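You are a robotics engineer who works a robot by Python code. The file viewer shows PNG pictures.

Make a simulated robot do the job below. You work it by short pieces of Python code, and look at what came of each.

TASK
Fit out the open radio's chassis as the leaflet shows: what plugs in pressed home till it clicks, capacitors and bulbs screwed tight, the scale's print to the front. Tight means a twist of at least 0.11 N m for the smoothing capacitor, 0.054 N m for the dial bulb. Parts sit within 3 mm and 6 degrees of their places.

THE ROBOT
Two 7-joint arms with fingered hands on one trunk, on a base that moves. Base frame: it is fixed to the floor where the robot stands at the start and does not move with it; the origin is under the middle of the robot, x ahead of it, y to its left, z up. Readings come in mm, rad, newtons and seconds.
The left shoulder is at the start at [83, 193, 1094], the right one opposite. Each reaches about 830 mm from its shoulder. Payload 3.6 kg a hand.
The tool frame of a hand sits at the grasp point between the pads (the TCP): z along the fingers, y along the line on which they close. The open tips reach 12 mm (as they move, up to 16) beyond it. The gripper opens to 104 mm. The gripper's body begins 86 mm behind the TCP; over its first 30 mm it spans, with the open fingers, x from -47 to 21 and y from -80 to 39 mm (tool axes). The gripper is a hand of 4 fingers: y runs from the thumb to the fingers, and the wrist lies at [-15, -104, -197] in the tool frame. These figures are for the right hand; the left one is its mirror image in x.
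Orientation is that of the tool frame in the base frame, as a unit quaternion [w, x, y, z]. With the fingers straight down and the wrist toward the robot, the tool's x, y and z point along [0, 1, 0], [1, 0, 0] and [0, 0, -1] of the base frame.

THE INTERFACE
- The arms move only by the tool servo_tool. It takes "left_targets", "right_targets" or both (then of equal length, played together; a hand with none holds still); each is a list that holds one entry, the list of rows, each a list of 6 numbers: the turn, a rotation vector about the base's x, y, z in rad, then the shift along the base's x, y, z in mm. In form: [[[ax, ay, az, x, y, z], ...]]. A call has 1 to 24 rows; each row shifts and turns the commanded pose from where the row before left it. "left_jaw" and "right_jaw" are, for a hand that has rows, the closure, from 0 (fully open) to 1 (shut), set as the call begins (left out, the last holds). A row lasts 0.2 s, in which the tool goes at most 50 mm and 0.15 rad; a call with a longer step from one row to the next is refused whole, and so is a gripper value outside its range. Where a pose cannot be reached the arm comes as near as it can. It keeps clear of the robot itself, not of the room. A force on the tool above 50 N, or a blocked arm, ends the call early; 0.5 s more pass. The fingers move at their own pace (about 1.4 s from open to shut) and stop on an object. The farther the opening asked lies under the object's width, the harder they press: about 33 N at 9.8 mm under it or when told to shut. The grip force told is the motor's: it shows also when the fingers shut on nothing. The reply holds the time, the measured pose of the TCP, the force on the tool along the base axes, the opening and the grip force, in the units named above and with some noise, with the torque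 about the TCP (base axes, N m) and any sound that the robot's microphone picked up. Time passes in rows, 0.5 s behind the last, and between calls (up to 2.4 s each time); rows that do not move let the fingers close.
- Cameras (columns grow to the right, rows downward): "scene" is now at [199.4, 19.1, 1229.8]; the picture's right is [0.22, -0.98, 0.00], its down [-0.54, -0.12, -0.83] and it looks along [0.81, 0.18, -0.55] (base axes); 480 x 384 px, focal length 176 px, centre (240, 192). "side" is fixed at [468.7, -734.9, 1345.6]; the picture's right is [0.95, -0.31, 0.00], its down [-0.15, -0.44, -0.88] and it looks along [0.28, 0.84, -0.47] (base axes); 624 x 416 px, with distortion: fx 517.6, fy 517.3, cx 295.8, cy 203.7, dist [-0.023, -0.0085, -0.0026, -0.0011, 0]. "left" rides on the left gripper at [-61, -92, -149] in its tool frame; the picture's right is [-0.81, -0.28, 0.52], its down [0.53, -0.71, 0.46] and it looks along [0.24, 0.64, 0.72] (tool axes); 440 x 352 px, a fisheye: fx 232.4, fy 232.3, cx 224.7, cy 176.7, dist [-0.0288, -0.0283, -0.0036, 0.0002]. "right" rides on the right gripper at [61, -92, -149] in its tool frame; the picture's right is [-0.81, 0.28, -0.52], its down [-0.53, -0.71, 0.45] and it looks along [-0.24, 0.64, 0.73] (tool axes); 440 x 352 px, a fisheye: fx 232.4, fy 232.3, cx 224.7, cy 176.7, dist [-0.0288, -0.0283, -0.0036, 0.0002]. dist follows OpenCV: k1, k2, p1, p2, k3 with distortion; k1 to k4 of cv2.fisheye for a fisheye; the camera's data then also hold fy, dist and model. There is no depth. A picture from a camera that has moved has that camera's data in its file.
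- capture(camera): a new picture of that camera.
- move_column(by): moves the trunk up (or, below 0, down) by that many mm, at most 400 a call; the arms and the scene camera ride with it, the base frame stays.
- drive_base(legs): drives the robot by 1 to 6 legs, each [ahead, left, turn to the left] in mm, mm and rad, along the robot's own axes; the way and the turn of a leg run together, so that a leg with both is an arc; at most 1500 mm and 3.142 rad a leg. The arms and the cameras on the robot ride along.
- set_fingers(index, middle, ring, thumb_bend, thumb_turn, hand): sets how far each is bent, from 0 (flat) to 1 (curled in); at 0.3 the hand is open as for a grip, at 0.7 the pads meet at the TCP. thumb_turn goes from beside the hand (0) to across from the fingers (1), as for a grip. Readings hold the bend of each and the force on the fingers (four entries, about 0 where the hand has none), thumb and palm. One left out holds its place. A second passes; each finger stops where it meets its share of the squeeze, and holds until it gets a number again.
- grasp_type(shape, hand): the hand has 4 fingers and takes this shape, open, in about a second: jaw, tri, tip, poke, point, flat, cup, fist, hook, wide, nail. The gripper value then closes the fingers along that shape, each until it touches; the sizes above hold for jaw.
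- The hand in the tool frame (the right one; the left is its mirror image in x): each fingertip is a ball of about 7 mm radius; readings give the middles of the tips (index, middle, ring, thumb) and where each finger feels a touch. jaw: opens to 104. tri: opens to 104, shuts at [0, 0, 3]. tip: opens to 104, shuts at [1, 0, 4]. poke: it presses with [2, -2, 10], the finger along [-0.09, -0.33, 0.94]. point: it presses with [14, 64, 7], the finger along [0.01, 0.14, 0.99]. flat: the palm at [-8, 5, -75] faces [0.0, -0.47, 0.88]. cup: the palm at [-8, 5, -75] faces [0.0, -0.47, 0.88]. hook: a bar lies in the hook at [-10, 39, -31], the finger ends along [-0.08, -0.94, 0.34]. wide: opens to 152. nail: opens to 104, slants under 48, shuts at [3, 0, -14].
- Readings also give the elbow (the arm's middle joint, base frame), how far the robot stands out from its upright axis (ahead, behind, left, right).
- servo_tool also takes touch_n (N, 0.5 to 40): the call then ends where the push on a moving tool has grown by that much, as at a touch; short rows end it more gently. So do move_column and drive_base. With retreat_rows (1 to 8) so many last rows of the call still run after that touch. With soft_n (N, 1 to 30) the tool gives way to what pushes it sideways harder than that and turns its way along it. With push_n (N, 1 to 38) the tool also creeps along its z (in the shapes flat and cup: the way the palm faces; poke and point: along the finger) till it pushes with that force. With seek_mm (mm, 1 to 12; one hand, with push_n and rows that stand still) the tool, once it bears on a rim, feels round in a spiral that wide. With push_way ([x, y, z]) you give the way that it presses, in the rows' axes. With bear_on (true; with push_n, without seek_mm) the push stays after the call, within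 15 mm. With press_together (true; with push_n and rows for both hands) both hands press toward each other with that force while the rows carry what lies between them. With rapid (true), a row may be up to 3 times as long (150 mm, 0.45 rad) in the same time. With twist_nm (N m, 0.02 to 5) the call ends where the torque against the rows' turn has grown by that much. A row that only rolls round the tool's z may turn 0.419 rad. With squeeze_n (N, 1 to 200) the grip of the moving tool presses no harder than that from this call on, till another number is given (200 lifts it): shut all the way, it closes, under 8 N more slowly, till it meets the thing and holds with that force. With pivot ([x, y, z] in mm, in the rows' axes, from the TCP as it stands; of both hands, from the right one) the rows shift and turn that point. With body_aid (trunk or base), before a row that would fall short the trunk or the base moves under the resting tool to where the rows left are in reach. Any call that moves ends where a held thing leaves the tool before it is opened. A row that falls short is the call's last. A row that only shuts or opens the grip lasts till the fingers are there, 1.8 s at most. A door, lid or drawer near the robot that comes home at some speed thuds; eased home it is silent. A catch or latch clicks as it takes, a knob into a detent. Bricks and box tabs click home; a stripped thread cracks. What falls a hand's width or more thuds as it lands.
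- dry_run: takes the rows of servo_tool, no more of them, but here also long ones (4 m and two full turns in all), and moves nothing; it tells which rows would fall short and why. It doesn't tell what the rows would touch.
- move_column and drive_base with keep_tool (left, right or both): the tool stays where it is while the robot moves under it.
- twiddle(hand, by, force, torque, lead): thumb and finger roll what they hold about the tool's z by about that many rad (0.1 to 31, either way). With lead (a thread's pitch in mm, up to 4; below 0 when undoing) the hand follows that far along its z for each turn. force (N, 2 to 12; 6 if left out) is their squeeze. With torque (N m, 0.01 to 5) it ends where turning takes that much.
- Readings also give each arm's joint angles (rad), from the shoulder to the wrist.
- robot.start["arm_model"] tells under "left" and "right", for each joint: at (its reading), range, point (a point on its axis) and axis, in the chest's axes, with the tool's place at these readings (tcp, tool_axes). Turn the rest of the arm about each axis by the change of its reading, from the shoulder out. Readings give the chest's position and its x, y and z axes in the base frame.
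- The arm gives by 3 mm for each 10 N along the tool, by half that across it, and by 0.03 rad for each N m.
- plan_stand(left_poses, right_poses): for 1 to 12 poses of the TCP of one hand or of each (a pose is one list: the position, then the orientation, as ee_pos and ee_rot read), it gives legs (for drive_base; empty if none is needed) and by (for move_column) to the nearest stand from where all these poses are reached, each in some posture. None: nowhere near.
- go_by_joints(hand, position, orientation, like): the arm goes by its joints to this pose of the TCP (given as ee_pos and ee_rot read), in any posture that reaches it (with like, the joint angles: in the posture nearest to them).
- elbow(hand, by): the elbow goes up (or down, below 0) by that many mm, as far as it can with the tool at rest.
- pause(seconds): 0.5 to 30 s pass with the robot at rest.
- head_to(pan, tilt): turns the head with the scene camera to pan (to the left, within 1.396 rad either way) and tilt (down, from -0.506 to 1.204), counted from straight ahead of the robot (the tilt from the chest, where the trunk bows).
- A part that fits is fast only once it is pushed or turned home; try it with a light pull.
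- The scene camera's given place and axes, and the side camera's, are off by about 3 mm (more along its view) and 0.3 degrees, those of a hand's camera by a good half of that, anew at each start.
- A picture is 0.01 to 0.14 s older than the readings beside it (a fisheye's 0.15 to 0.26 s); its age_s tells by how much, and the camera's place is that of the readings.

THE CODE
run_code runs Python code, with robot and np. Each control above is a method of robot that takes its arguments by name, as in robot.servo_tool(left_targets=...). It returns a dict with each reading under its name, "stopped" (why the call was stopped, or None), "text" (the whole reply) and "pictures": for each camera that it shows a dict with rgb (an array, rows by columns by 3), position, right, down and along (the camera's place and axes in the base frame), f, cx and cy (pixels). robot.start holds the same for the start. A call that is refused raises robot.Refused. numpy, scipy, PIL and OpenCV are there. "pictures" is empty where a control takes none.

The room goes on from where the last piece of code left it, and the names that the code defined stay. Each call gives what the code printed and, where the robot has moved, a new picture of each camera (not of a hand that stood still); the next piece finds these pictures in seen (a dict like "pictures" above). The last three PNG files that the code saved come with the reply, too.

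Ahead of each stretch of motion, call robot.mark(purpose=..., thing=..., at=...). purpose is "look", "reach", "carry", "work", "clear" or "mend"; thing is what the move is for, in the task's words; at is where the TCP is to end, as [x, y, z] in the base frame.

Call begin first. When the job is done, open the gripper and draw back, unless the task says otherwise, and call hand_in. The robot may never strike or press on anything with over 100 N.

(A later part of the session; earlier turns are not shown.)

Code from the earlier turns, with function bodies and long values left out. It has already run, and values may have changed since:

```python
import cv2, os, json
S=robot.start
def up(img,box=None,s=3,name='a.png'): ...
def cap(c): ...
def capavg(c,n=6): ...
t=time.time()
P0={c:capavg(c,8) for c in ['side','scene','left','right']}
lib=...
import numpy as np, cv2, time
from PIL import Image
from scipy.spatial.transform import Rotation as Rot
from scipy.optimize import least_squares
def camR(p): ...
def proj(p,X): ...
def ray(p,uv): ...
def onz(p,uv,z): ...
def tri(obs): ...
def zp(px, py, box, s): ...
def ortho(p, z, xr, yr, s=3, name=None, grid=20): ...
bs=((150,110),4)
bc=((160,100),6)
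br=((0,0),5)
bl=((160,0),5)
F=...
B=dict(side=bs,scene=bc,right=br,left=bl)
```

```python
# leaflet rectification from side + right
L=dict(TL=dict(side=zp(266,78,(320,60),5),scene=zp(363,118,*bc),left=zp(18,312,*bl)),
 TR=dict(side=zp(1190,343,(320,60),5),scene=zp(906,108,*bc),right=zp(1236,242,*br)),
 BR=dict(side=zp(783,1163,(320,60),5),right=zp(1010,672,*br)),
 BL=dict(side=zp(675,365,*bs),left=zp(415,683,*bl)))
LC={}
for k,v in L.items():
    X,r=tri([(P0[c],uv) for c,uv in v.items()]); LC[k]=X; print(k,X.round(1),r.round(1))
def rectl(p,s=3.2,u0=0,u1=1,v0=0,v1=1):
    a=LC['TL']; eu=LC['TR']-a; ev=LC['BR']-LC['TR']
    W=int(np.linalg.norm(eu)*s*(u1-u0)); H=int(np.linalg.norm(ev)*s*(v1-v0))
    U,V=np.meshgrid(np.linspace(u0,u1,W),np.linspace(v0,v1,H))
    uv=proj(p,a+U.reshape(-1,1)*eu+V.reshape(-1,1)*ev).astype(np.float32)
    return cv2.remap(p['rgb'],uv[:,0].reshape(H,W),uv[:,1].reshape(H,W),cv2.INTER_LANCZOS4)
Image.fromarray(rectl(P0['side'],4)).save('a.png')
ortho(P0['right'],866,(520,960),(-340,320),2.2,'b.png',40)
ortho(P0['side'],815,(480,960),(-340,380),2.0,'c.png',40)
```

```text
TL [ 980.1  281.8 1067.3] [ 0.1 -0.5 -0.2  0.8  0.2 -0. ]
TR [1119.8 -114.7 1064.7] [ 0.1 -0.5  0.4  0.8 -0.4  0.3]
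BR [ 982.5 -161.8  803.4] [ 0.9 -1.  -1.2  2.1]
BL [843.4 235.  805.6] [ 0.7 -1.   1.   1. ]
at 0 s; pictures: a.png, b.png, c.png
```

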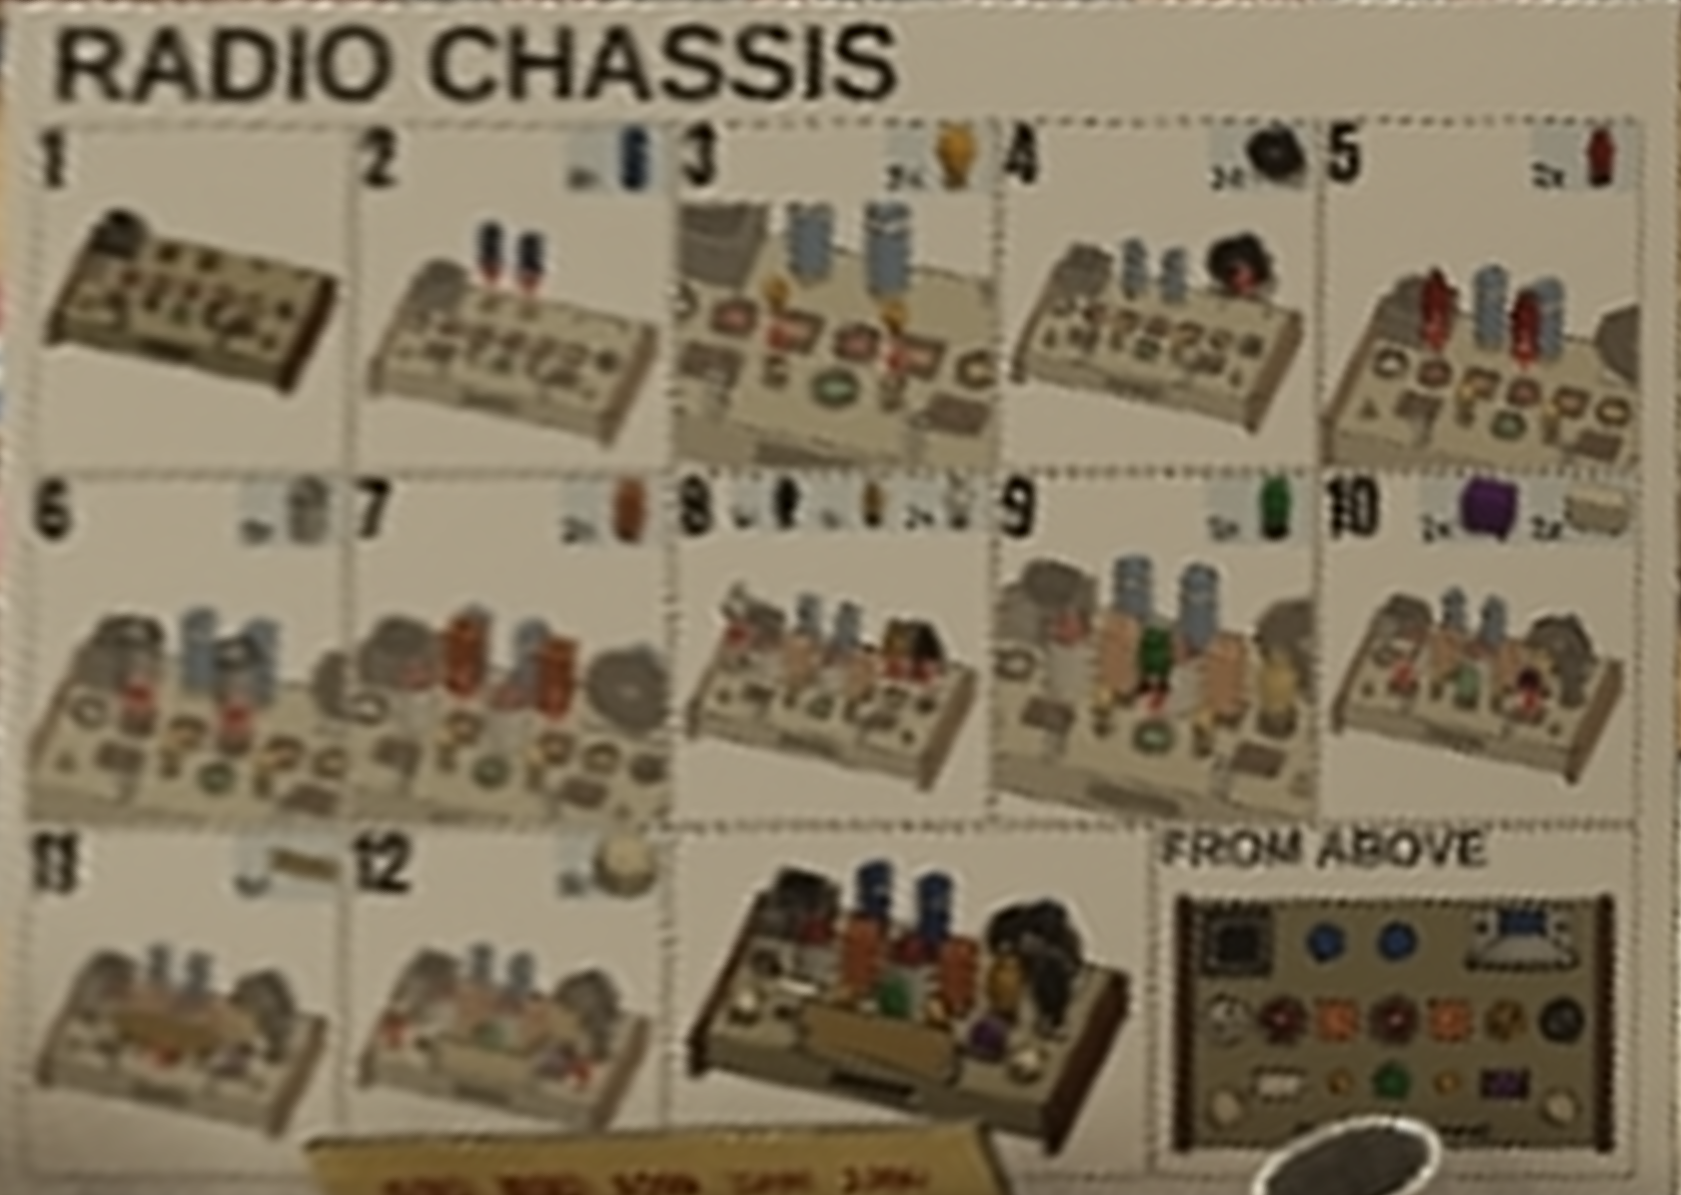

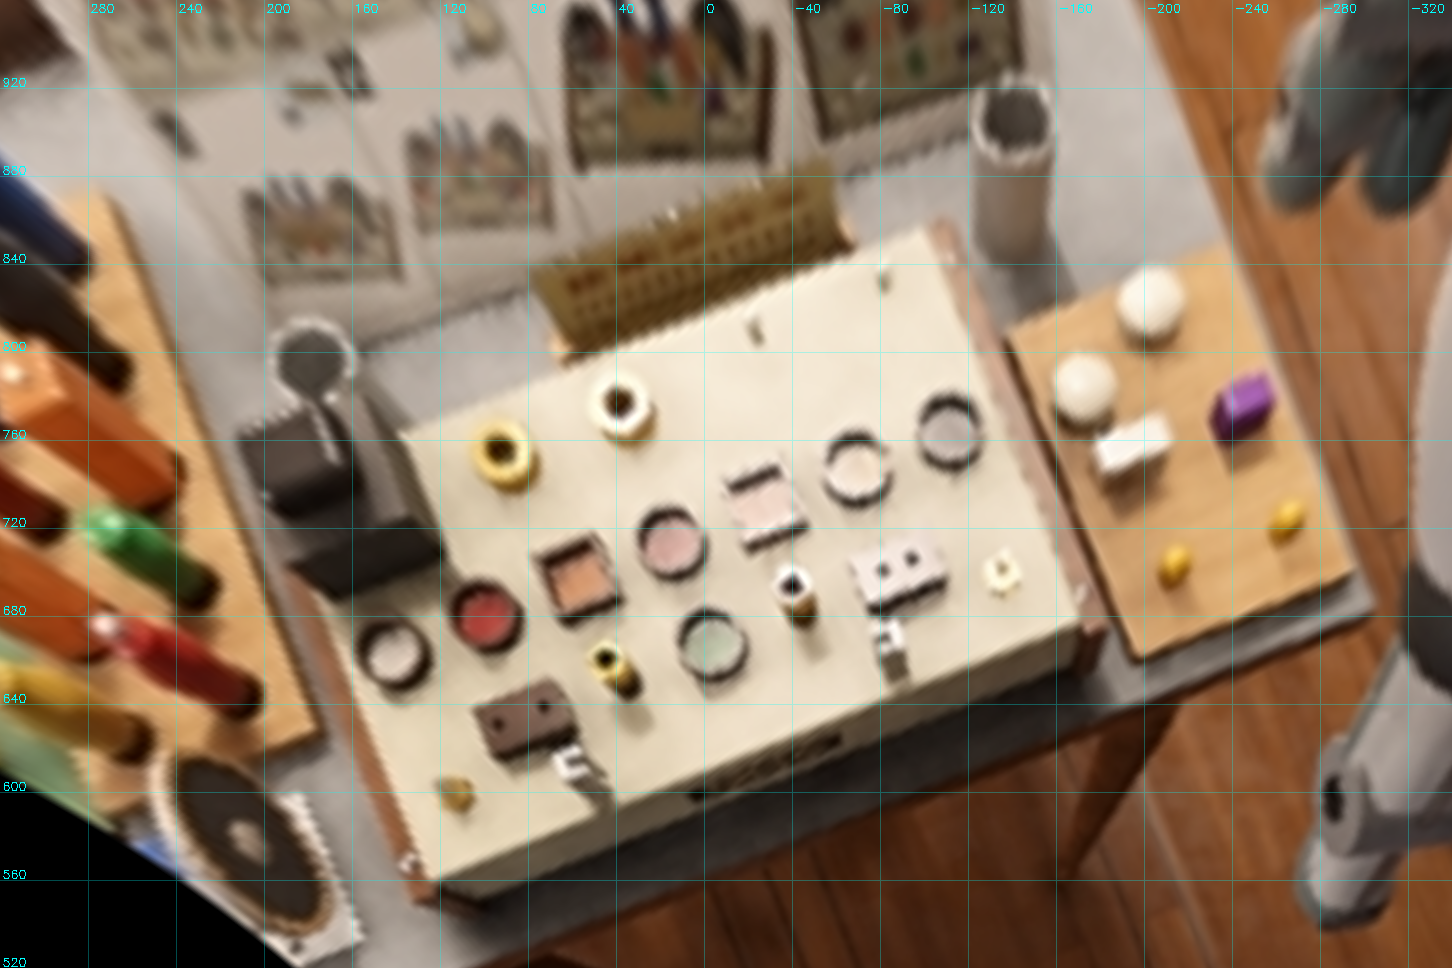

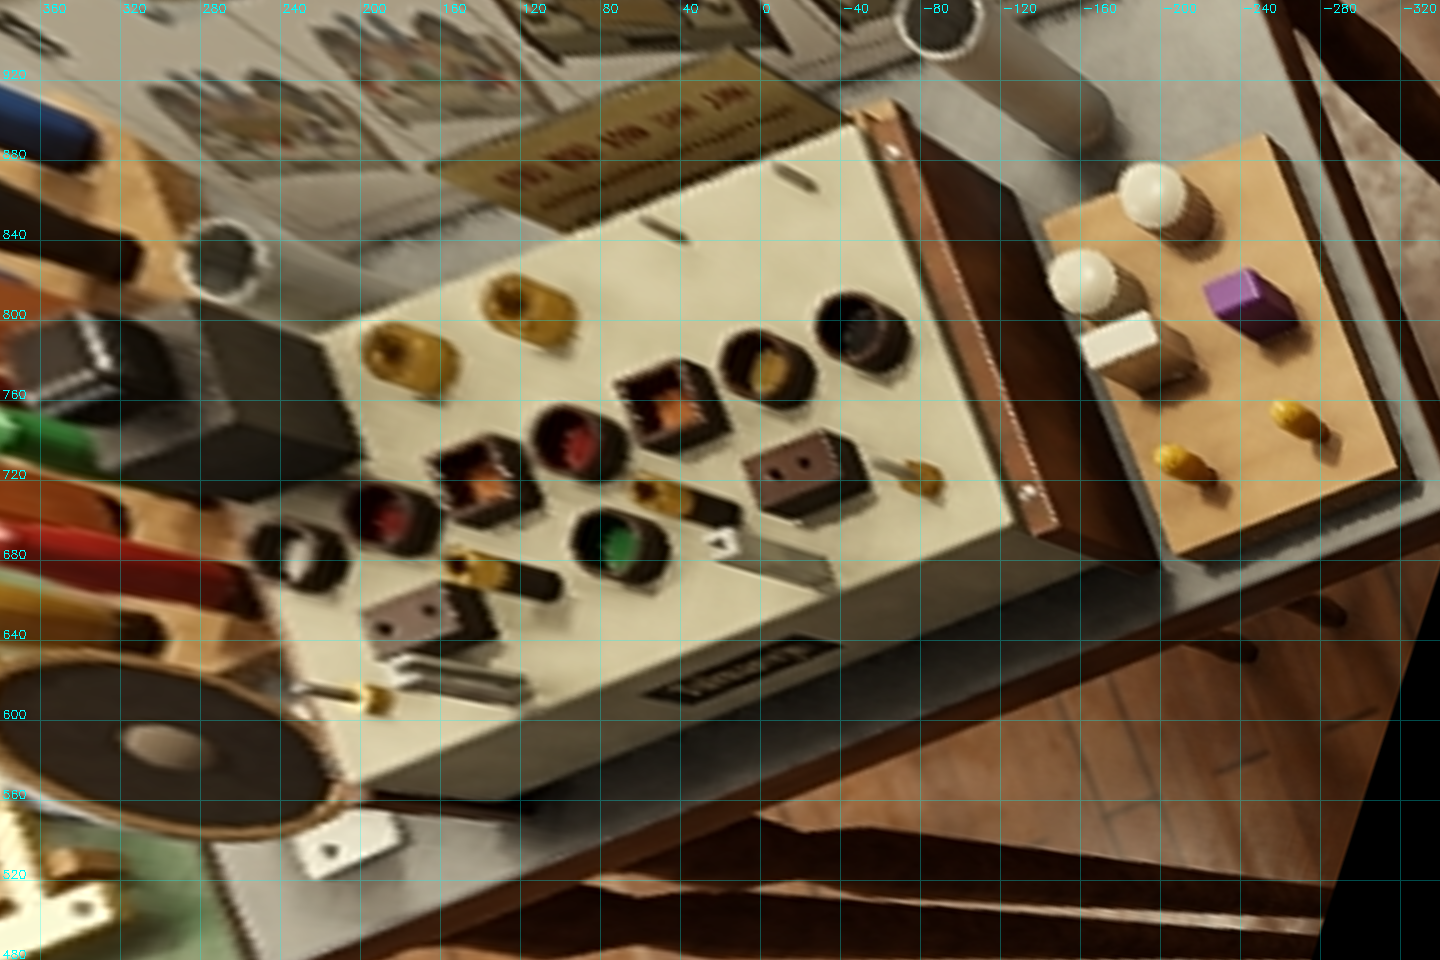

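```python
up(P0['side']['rgb'],(170,120,340,240),8,'a.png')
up(P0['scene']['rgb'],(170,150,240,250),12,'b.png')
up(P0['right']['rgb'],(0,35,100,190),8,'c.png')
```

```text
at 0 s; pictures: a.png, b.png, c.png
```

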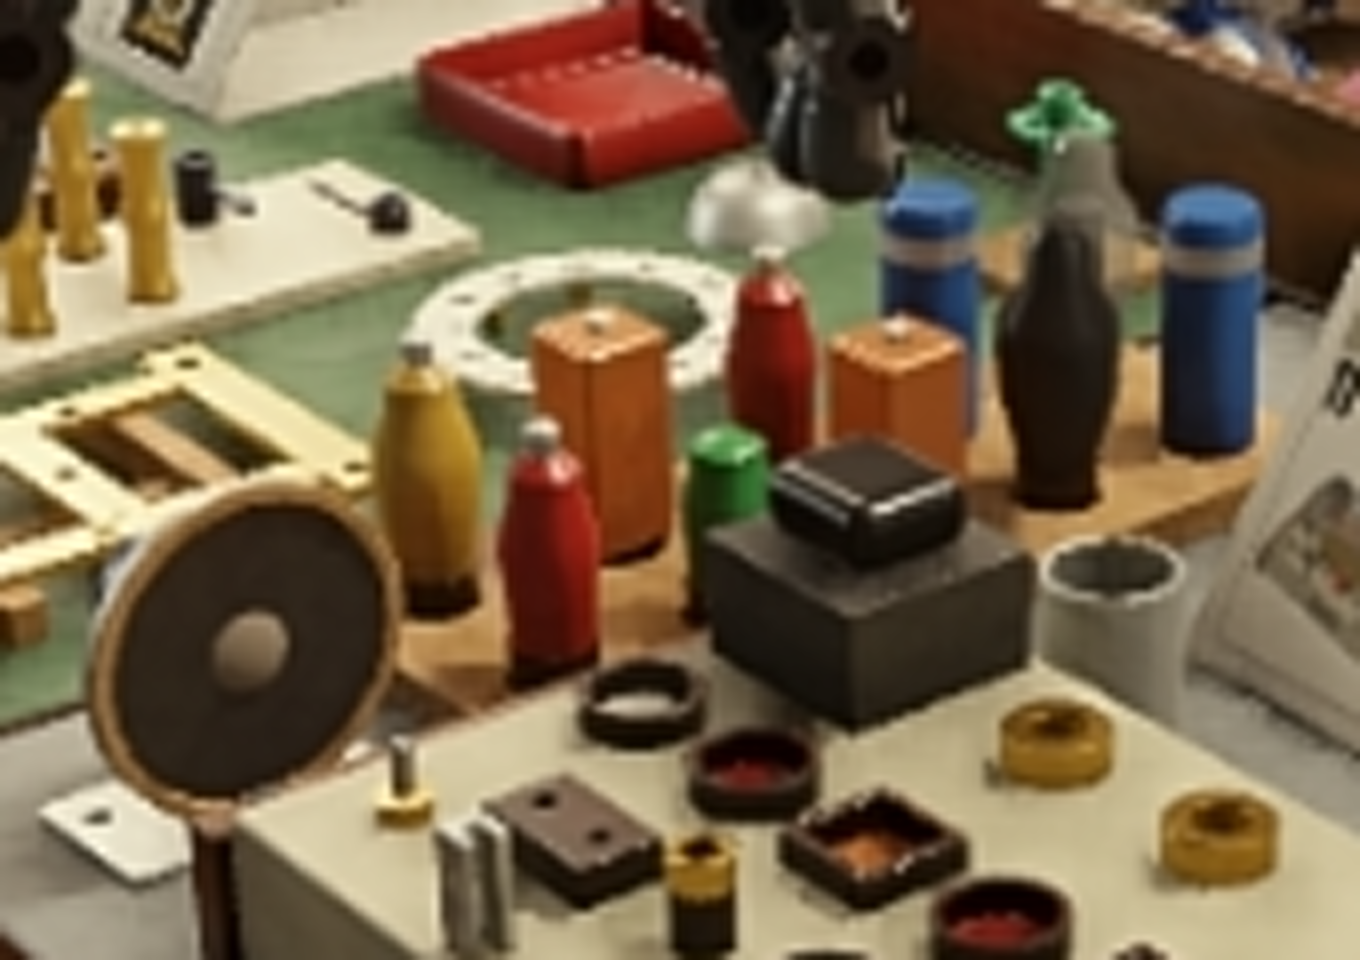

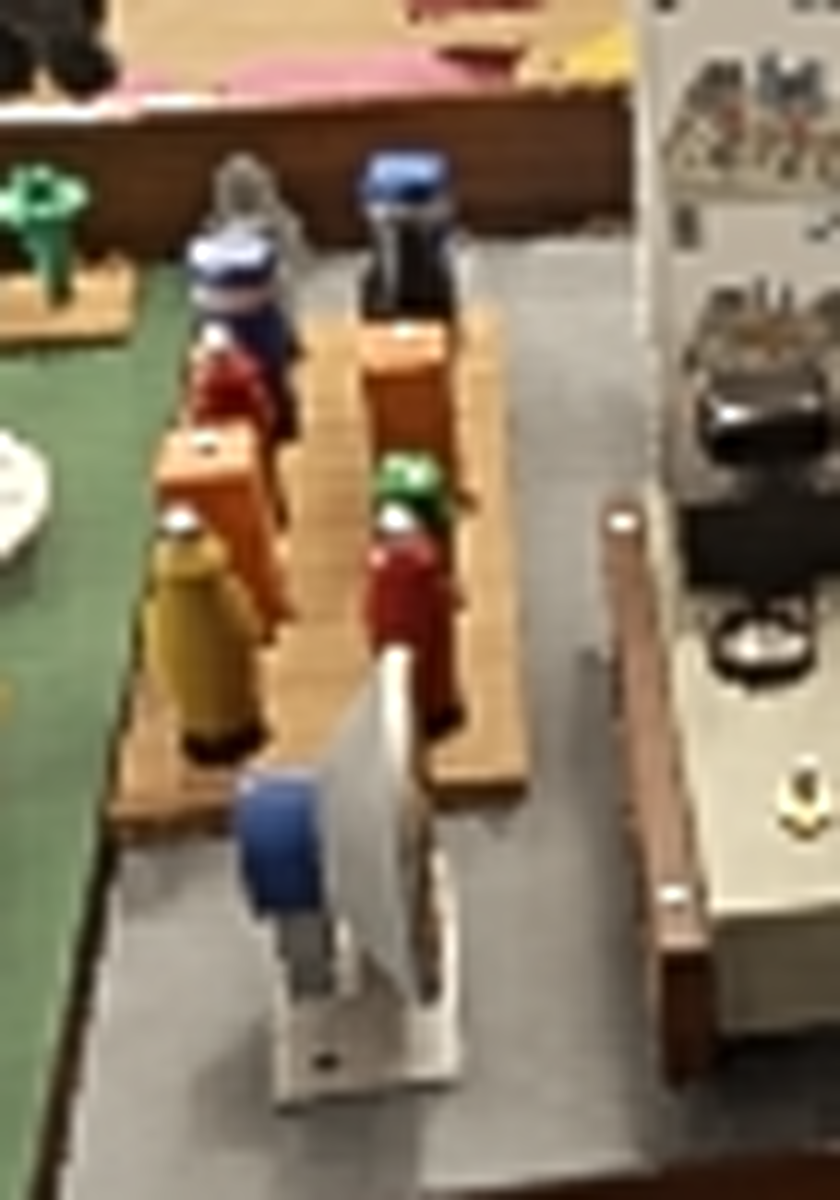

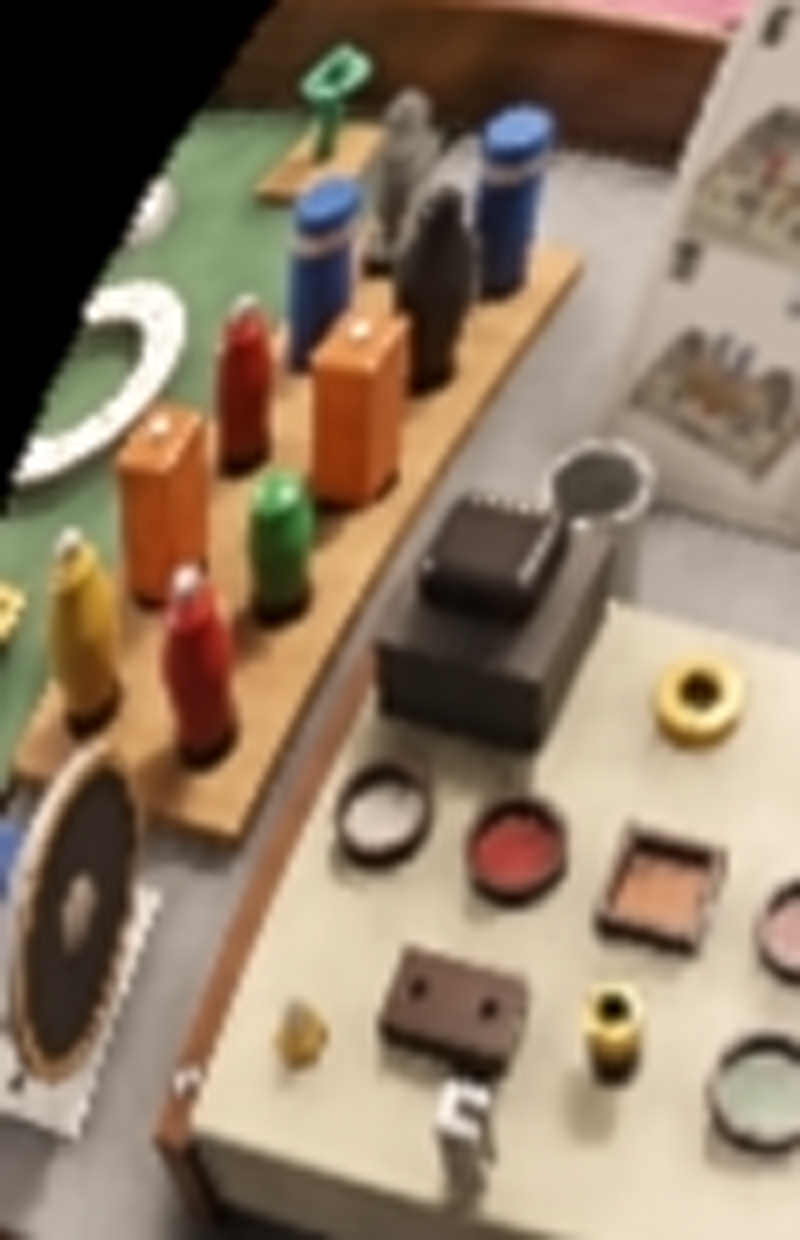

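```python
OBS={}
def add(name,cam,px,py,box,s):
    OBS.setdefault(name,[]).append((cam,zp(px,py,box,s)))
for k,v in F.items():
    for c,uv in v.items():
        if k=='sBL' : continue
        add(k,c,*uv,*B[c])
s8=((170,120),8); c12=((170,150),12); r8=((0,35),8)
G={
'pY':dict(side=(417,346),scene=(180,517),right=(68,539)),
'pRa':dict(side=(541,425),scene=(397,516),right=(186,575)),
'pOa':dict(side=(599,317),scene=(207,440),right=(159,426)),
'pOb':dict(side=(898,323),scene=(403,331),right=(360,328)),
'pRb':dict(side=(769,251),scene=(215,337),right=(246,303)),
'pG':dict(side=(727,438),scene=(410,468),right=(280,485)),
'pCa':dict(side=(931,197),scene=(231,247),right=(329,196)),
'pCb':dict(side=(1214,204),scene=(405,168),right=(519,125)),
'pB':dict(side=(1068,213),right=(447,192)),
'pW':dict(side=(1083,138),scene=(240,162),right=(410,96)),
'can1':dict(side=(1113,568),right=(599,484)),
'spkC':dict(side=(252,650),right=(79,915)),
'spkH':dict(side=(97,817),scene=(323,1060),right=(16,1084)),
'shL':dict(side=(402,740),scene=(806,770)),
'h1':dict(side=(544,799),right=(418,989)),
'h2':dict(side=(598,834),right=(489,1008)),
}
B2=dict(side=s8,scene=c12,right=r8)
for k,v in G.items():
    for c,uv in v.items(): add(k,c,*uv,*B2[c])
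add('pY','left',328,985,*bl); add('pRa','left',432,874,*bl); add('pOb','left',276,756,*bl); add('pCb','left',158,665,*bl); add('pG','left',368,830,*bl); add('can1','left',487,622,*bl); add('spkH','left',686,1174,*bl)
add('h1','left',839,731,*bl); add('h2','left',870,690,*bl)
H={
'can2':dict(side=(1160,625),scene=(908,473),right=(975,677),left=(857,235)),
'kA':dict(side=(969,778),scene=(980,590),right=(935,875),left=(1022,308)),
'kB':dict(side=(1109,810),scene=(1020,560),right=(1019,853),left=(1008,262)),
'pWh':dict(side=(922,824),scene=(1029,618),right=(954,940),left=(1085,313)),
'pPu':dict(side=(1050,904),scene=(1118,605),right=(1062,968),left=(1112,258)),
'bA':dict(side=(809,908),scene=(1089,690),right=(945,1065),left=(1177,352)),
'bB':dict(side=(935,1002),scene=(1181,680),right=(1061,1085),left=(1198,302)),
'h3':dict(side=(617,616),right=(675,902)),
'h4':dict(side=(640,632),right=(707,909)),
'scL':dict(side=(778,393),scene=(588,484),right=(551,527),left=(617,465)),
'scR':dict(side=(1018,520),scene=(790,468),right=(824,603),left=(771,305)),
'trFR':dict(side=(937,1133),scene=(1256,730),right=(1101,1160),left=(1255,320)),
'trFL':dict(side=(690,937),scene=(1058,752),right=(872,1128),left=(1214,428)),
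'chFR':dict(side=(655,790),right=(833,1060),left=(1180,392)),
'chFL':dict(side=(198,452),scene=(415,760),right=(120,881),left=(862,935)),
'gdL':dict(side=(317,455),scene=(592,675),right=(290,866),left=(956,686)),
'gdR':dict(side=(525,600),scene=(868,648),right=(643,961),left=(1102,442)),
'shR':dict(side=(668,680),right=(786,968),left=(1108,375)),
'trT':dict(side=(515,276),scene=(443,498),right=(307,517),left=(560,610)),
}
for k,v in H.items():
    for c,uv in v.items(): add(k,c,*uv,*B[c])
def adj(p,d):
    q=dict(p); R=camR(p)@Rot.from_rotvec(d[3:6]).as_matrix().T
    q['right'],q['down'],q['along']=R; q['position']=p['position']+d[:3]; return q
cams=['side','scene','left','right']
for c in cams: P0[c]['cx0']=P0[c].get('cx0',P0[c]['cx']); P0[c]['cy0']=P0[c].get('cy0',P0[c]['cy'])
names=list(OBS)
def bundle(off):
    for c in cams: P0[c]['cx']=P0[c]['cx0']+off[c]; P0[c]['cy']=P0[c]['cy0']+off[c]
    X0=np.array([tri([(P0[c],uv) for c,uv in OBS[k]])[0] for k in names])
    sig={'side':(3,.3),'scene':(3,.3),'left':(1.7,.17),'right':(1.7,.17)}
    def res(x):
        C={c:adj(P0[c],x[6*i:6*i+6]) for i,c in enumerate(cams)}; X=x[24:].reshape(-1,3); r=[]
        for i,k in enumerate(names):
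            for c,uv in OBS[k]: r+=list((proj(C[c],X[i])[0]-uv)/0.35)
        for i,c in enumerate(cams): r+=list(x[6*i:6*i+3]/sig[c][0]*1.5)+list(x[6*i+3:6*i+6]/np.radians(sig[c][1])*1.5)
        return np.array(r)
    r=least_squares(res,np.r_[np.zeros(24),X0.ravel()],loss='soft_l1',x_scale='jac')
    return r
for off in [dict(side=0,scene=-.5,left=0,right=0),dict(side=-.5,scene=-.5,left=-.5,right=-.5)]:
    r=bundle(off); print(r.cost); print((r.x[:24].reshape(4,6)*[1,1,1,57.3,57.3,57.3]).round(2))
r=bundle(dict(side=0,scene=-.5,left=0,right=0))
X={k:r.x[24:].reshape(-1,3)[i] for i,k in enumerate(names)}
C0={c:adj(P0[c],r.x[6*i:6*i+6]) for i,c in enumerate(cams)}
row=np.array([X[k] for k in ['vW','vR1','if1','vR2','if2','vY','vB']]); O=row.mean(0); d=np.linalg.svd(row[:,:2]-O[:2])[2][0]; d*=np.sign(d[1])
TH=np.arctan2(-d[0],d[1]); print(O,np.degrees(TH))
def toC(X): 
    X=np.array(X,float); e=X[...,:2]-O[:2]; return np.stack([e@[np.cos(TH),np.sin(TH)],e@[-np.sin(TH),np.cos(TH)],X[...,2]],-1)
def toW(U):
    U=np.array(U,float); return np.stack([O[0]+U[...,0]*np.cos(TH)-U[...,1]*np.sin(TH),O[1]+U[...,0]*np.sin(TH)+U[...,1]*np.cos(TH),U[...,2]],-1)
for k in names: print(k,X[k].round(1),toC(X[k]).round(1),max(np.abs(proj(C0[c],X[k])[0]-uv).max() for c,uv in OBS[k]).round(1))
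```

```text
76.95884038327438
[[ 0.33  0.61 -0.45 -0.18 -0.15 -0.07]
 [-3.27  0.43  0.65 -0.15  0.11  0.08]
 [ 3.78  0.01 -2.18  0.22 -0.01  0.05]
 [-0.78 -0.35  1.73  0.01  0.02 -0.01]]
78.30739634960258
[[-0.13  0.64  0.03 -0.22 -0.09 -0.1 ]
 [-2.85  0.39  0.32 -0.23  0.18  0.04]
 [ 4.75  0.   -2.45  0.16 -0.04  0.05]
 [-0.61 -0.34  1.57  0.07  0.04  0.03]]
[717.09777907  17.49071841 861.89329804] 21.410874695689213
cap1 [756.8  93.9 863.2] [ 64.8  56.7 863.2] 0.5
cap2 [778.   39.  863.6] [ 64.6  -2.2 863.6] 0.6
vW [666.8 146.7 861.3] [3.000e-01 1.387e+02 8.613e+02] 0.3
vR1 [683.3 103.4 861.3] [-1.000e-01  9.230e+01  8.613e+02] 0.3
if1 [700.4  60.3 861.1] [1.000e-01 4.600e+01 8.611e+02] 0.3
vR2 [716.8  17.1 862.4] [-5.000e-01 -2.000e-01  8.624e+02] 0.3
if2 [733.7 -25.4 862.2] [-1.000e-01 -4.600e+01  8.622e+02] 0.3
vY [750.9 -68.5 862.4] [  0.  -92.4 862.4] 0.2
vB [ 767.9 -111.2  862.6] [ 3.000e-01 -1.384e+02  8.626e+02] 0.2
vG [670.   -1.3 862. ] [-5.07e+01 -3.00e-01  8.62e+02] 0.3
b1 [654.4  40.1 878.7] [-50.1  43.9 878.7] 0.4
b2 [686.7 -41.6 879.6] [-49.8 -43.9 879.6] 0.5
sFL [570.9 145.3 848.9] [-89.4 172.4 848.9] 0.3
sFR [ 699.8 -174.5  847.5] [ -86.2 -172.4  847.5] 0.8
sBR [ 858.3 -111.9  849.2] [  84.2 -172.   849.2] 0.5
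pin1 [814.5 -21.3 865.7] [ 76.5 -71.7 865.7] 0.5
pin2 [838.4 -81.4 865.2] [  76.9 -136.4  865.2] 0.4
pY [645.1 312.7 889.4] [ 40.8 301.1 889.4] 0.6
pRa [667.4 257.5 885.2] [ 41.3 241.6 885.2] 0.4
pOa [700.8 333.6 881.2] [100.2 300.2 881.2] 0.1
pOb [779.6 301.1 882. ] [161.7 241.2 882. ] 0.2
pRb [757.4 357.6 884.5] [161.7 301.9 884.5] 0.3
pG [724.2 279.  864.2] [102.1 240.9 864.2] 0.4
pCa [814.  379.3 887. ] [222.3 301.5 887. ] 0.1
pCb [891.2 344.1 888.3] [281.4 240.5 888.3] 0.3
pB [837.4 323.5 899.2] [223.7 240.9 899.2] 0.8
pW [870.7 402.3 892.2] [283.5 302.2 892.2] 0.5
can1 [803.8 185.9 855.8] [142.2 125.2 855.8] 0.2
spkC [580.7 216.7 851.8] [-54.3 235.2 851.8] 0.1
spkH [538.7 233.6 800.9] [-87.2 266.3 800.9] 0.3
shL [601.9 118.  873.5] [-70.6 135.6 873.5] 0.8
h1 [630.7  94.  866.4] [-52.5 102.8 866.4] 0.3
h2 [638.7  73.3 866.8] [-52.6  80.6 866.8] 0.2
can2 [ 917.4 -141.   854.6] [ 128.7 -220.7  854.6] 0.7
kA [ 812.5 -178.   830. ] [  17.5 -216.9  830. ] 0.4
kB [ 855.2 -211.2  828.9] [  45.1 -263.3  828.9] 0.3
pWh [ 780.7 -200.9  834. ] [ -20.5 -226.5  834. ] 0.7
pPu [ 802.8 -256.8  836.1] [ -20.3 -286.7  836.1] 0.8
bA [ 724.8 -223.6  827.8] [ -80.8 -227.2  827.8] 0.7
bB [ 747.2 -279.3  827.5] [ -80.3 -287.3  827.5] 0.4
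h3 [700.1 -82.  867.2] [-52.1 -86.4 867.2] 0.0
h4 [705.6 -94.8 866.9] [ -51.7 -100.3  866.9] 0.1
scL [841.3  84.7 860.1] [140.2  17.2 860.1] 0.8
scR [898.1 -54.5 858.1] [ 142.2 -133.1  858.1] 0.8
trFR [ 729.6 -318.5  811.6] [-111.  -317.4  811.6] 0.7
trFL [ 685.8 -207.2  810.8] [-111.2 -197.7  810.8] 1.1
chFR [ 683.7 -173.   853.2] [-100.6 -165.1  853.2] 0.4
chFL [563.1 131.6 850.6] [-101.7  162.5  850.6] 0.5
gdL [606.4  52.2 885.3] [-90.3  72.8 885.3] 0.5
gdR [660.5 -85.4 885.4] [-90.2 -75.2 885.4] 0.3
shR [ 701.6 -135.1  871.9] [ -70.1 -136.4  871.9] 0.8
trT [727.8 158.3 906.4] [ 61.3 127.2 906.4] 0.7
at 0 s; pictures: none, as the robot has not moved
```

```python
np.set_printoptions(suppress=True,linewidth=170,precision=3)
AM=S['arm_model']
def fk(side,q,full=False):
    m=AM[side]; R=np.eye(3); t=np.zeros(3); pts=[];axs=[]
    for i in range(7):
        a=np.array(m['axis'][i]); a=a/np.linalg.norm(a); p=np.array(m['point'][i])
        pts.append(R@p+t); axs.append(R@a)
        Ri=Rot.from_rotvec(a*(q[i]-m['at'][i])).as_matrix()
        t=R@(p-Ri@p)+t; R=R@Ri
    P=R@np.array(m['tcp'])+t; T=R@np.array(m['tool_axes']).T
    return (P,T,np.array(pts),np.array(axs)) if full else (P,T)
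def q2R(q): return Rot.from_quat([q[1],q[2],q[3],q[0]]).as_matrix()
def R2q(R): x=Rot.from_matrix(R).as_quat(); return [float(x[3]),float(x[0]),float(x[1]),float(x[2])]
R0=np.array([[0,1,0],[1,0,0],[0,0,-1.]]).T
def Rz(a): return Rot.from_rotvec([0,0,a]).as_matrix()
def Rtool(yaw=0,pitch=0,roll=0):
    # yaw from the chassis' u axis; pitch>0: fingers point ahead
    return Rz(TH+yaw)@Rot.from_rotvec([0,-pitch,0]).as_matrix()@Rot.from_rotvec([roll,0,0]).as_matrix()@R0
def ik(side,P,T,q0,w=0.02):
    rg=np.array(AM[side]['range']); mid=rg.mean(1); half=(rg[:,1]-rg[:,0])/2
    def f(q):
        p,t=fk(side,q); return np.r_[p-P,200*Rot.from_matrix(t@T.T).as_rotvec(),w*20*((q-mid)/half)**5]
    r=least_squares(f,np.clip(q0,rg[:,0]+1e-3,rg[:,1]-1e-3),bounds=(rg[:,0],rg[:,1]),xtol=1e-4,ftol=1e-4,max_nfev=60)
    return r.x,np.linalg.norm(r.fun[:6]),np.minimum(r.x-rg[:,0],rg[:,1]-r.x)
chP=np.array(S['chest position']); chR=np.array(S['chest axes']).T
for s in ['left','right']:
    p,t=fk(s,S[s+'_joint angles']); print(chR@p+chP,S[s+'_ee_pos'])
TL=dict(capb=(282,241,875,0),clear=(282,301,875,0),yel=(41,301,865,0),reda=(41,241,865,0),spk=(-54,255,870,0),cap1=(65,57,925,0),cap2=(65,-2,925,0),vW=(0,138,915,0),vB=(0,-138,920,0),vBhi=(0,-138,1030,0),vG=(-50,0,900,0),can1=(142,125,845,0),spkP=(76,-104,920,-90),spkA=(-54,255,870,90),spkP2=(76,-104,920,0))
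TR=dict(bA=(-80,-227,825,0),bB=(-80,-287,825,0),b1=(-50,44,890,0),b2=(-50,-44,890,0),can2=(129,-221,845,0),wh=(-52,92,880,0),scale=(141,-58,850,0),scP=(-90,0,890,0),kL=(-70,136,875,0),kR=(-70,-136,875,0),kB=(45,-263,820,0))
def evalst(u0,v0,dz=0,hd=0,verbose=False):
    out=[]
    Rb=Rz(TH+hd); pb=toW([u0,v0,0])
    cp=Rb@(chP+[0,0,dz])+pb; cR=Rb@chR
    for s,TT in (('left',TL),('right',TR)):
        for k,(u,v,z,yw) in TT.items():
            q,e,m=ik(s,cR.T@(toW([u,v,z])-cp),cR.T@Rtool(np.radians(yw)),np.array(S[s+'_joint angles']))
            out.append('%s:%.0f/%.2f'%(k,e,m.min()))
            if verbose: print(s,k,q.round(2),e.round(1),toC(cR@fk(s,q,True)[2][3]+cp).round())
    return ' '.join(out)
for u0 in (-500,-450,-400):
    for dz in (0,80): print(u0,dz,evalst(u0,20,dz))
```

```text
[ 471.119  244.726 1083.594] [472.3, 243.3, 1083.6]
[ 560.036 -178.023 1136.714] [560.9, -179.4, 1136.4]
-500 0 capb:0/0.45 clear:1/0.16 yel:0/0.50 reda:0/0.45 spk:0/0.09 cap1:0/0.37 cap2:0/0.35 vW:0/0.29 vB:0/0.33 vBhi:0/0.34 vG:0/0.33 can1:0/0.59 spkP:0/0.47 spkA:0/0.15 spkP2:0/0.40 bA:0/0.04 bB:0/0.13 b1:0/0.34 b2:0/0.16 can2:0/0.60 wh:0/0.46 scale:0/0.69 scP:0/0.11 kL:0/0.41 kR:0/0.01 kB:0/0.54
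-500 80 capb:2/0.16 clear:7/0.16 yel:0/0.56 reda:0/0.51 spk:0/0.16 cap1:0/0.52 cap2:0/0.47 vW:0/0.31 vB:0/0.34 vBhi:0/0.34 vG:0/0.36 can1:0/0.81 spkP:0/0.47 spkA:0/0.10 spkP2:0/0.41 bA:0/0.15 bB:0/0.23 b1:0/0.38 b2:0/0.21 can2:0/0.52 wh:0/0.51 scale:0/0.55 scP:0/0.16 kL:0/0.38 kR:0/0.08 kB:0/0.43
-450 0 capb:0/0.78 clear:0/0.83 yel:0/0.30 reda:0/0.25 spk:17/0.00 cap1:0/0.33 cap2:0/0.32 vW:0/0.10 vB:0/0.32 vBhi:0/0.34 vG:0/0.18 can1:0/0.57 spkP:0/0.57 spkA:0/0.00 spkP2:0/0.30 bA:25/0.00 bB:4/0.00 b1:0/0.19 b2:1/0.00 can2:0/0.63 wh:0/0.32 scale:0/0.63 scP:6/0.00 kL:0/0.35 kR:34/0.00 kB:0/0.35
-450 80 capb:0/0.86 clear:0/0.88 yel:0/0.37 reda:0/0.32 spk:0/0.00 cap1:0/0.43 cap2:0/0.37 vW:0/0.13 vB:0/0.31 vBhi:0/0.33 vG:0/0.22 can1:0/0.73 spkP:0/0.57 spkA:0/0.00 spkP2:0/0.38 bA:0/0.02 bB:0/0.05 b1:0/0.24 b2:0/0.05 can2:0/0.47 wh:0/0.37 scale:0/0.47 scP:0/0.03 kL:0/0.31 kR:19/0.00 kB:0/0.33
-400 0 capb:0/0.71 clear:0/0.80 yel:0/0.12 reda:0/0.06 spk:50/0.00 cap1:0/0.27 cap2:0/0.39 vW:14/0.00 vB:0/0.28 vBhi:0/0.32 vG:0/0.05 can1:0/0.48 spkP:0/0.63 spkA:17/0.00 spkP2:0/0.40 bA:56/0.00 bB:31/0.00 b1:0/0.06 b2:31/0.00 can2:0/0.42 wh:0/0.20 scale:0/0.50 scP:29/0.00 kL:0/0.26 kR:68/0.00 kB:0/0.18
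-400 80 capb:0/0.82 clear:0/0.78 yel:0/0.20 reda:0/0.14 spk:34/0.00 cap1:0/0.28 cap2:0/0.38 vW:9/0.00 vB:0/0.27 vBhi:0/0.29 vG:0/0.10 can1:0/0.56 spkP:0/0.63 spkA:16/0.00 spkP2:0/0.26 bA:24/0.00 bB:1/0.00 b1:0/0.11 b2:20/0.00 can2:0/0.40 wh:0/0.26 scale:0/0.39 scP:19/0.00 kL:0/0.23 kR:55/0.00 kB:0/0.24
at 0 s; pictures: none, as the robot has not moved
```

```python
def pose(u,v,z,yw=0): return [float(a) for a in toW([u,v,z])]+R2q(Rtool(np.radians(yw)))
r=robot.plan_stand(left_poses=[pose(*TL[k]) for k in ['capb','clear','reda','spk','cap2','vB','vG','can1']],right_poses=[pose(*TR[k]) for k in ['bA','b1','can2','wh','scale','kL','kR','kB']])
print(r['text'])
up(P0['side']['rgb'],(100,0,320,190),6,'a.png')
up(P0['right']['rgb'],(0,100,440,352),3,'b.png')
up(P0['scene']['rgb'],(0,0,480,200),3,'c.png')
print(tri([(C0['right'],np.array([70,347])),(C0['left'],np.array([395,335]))]))
```

```text
legs: [[375.0, 0.0, 0.0]]
by: 200.0
(array([ -516.981,   -73.751, -1609.099]), array([-0.426,  0.94 , -0.738, -0.801]))
at 0 s; pictures: scene, side, a.png, b.png, c.png
```

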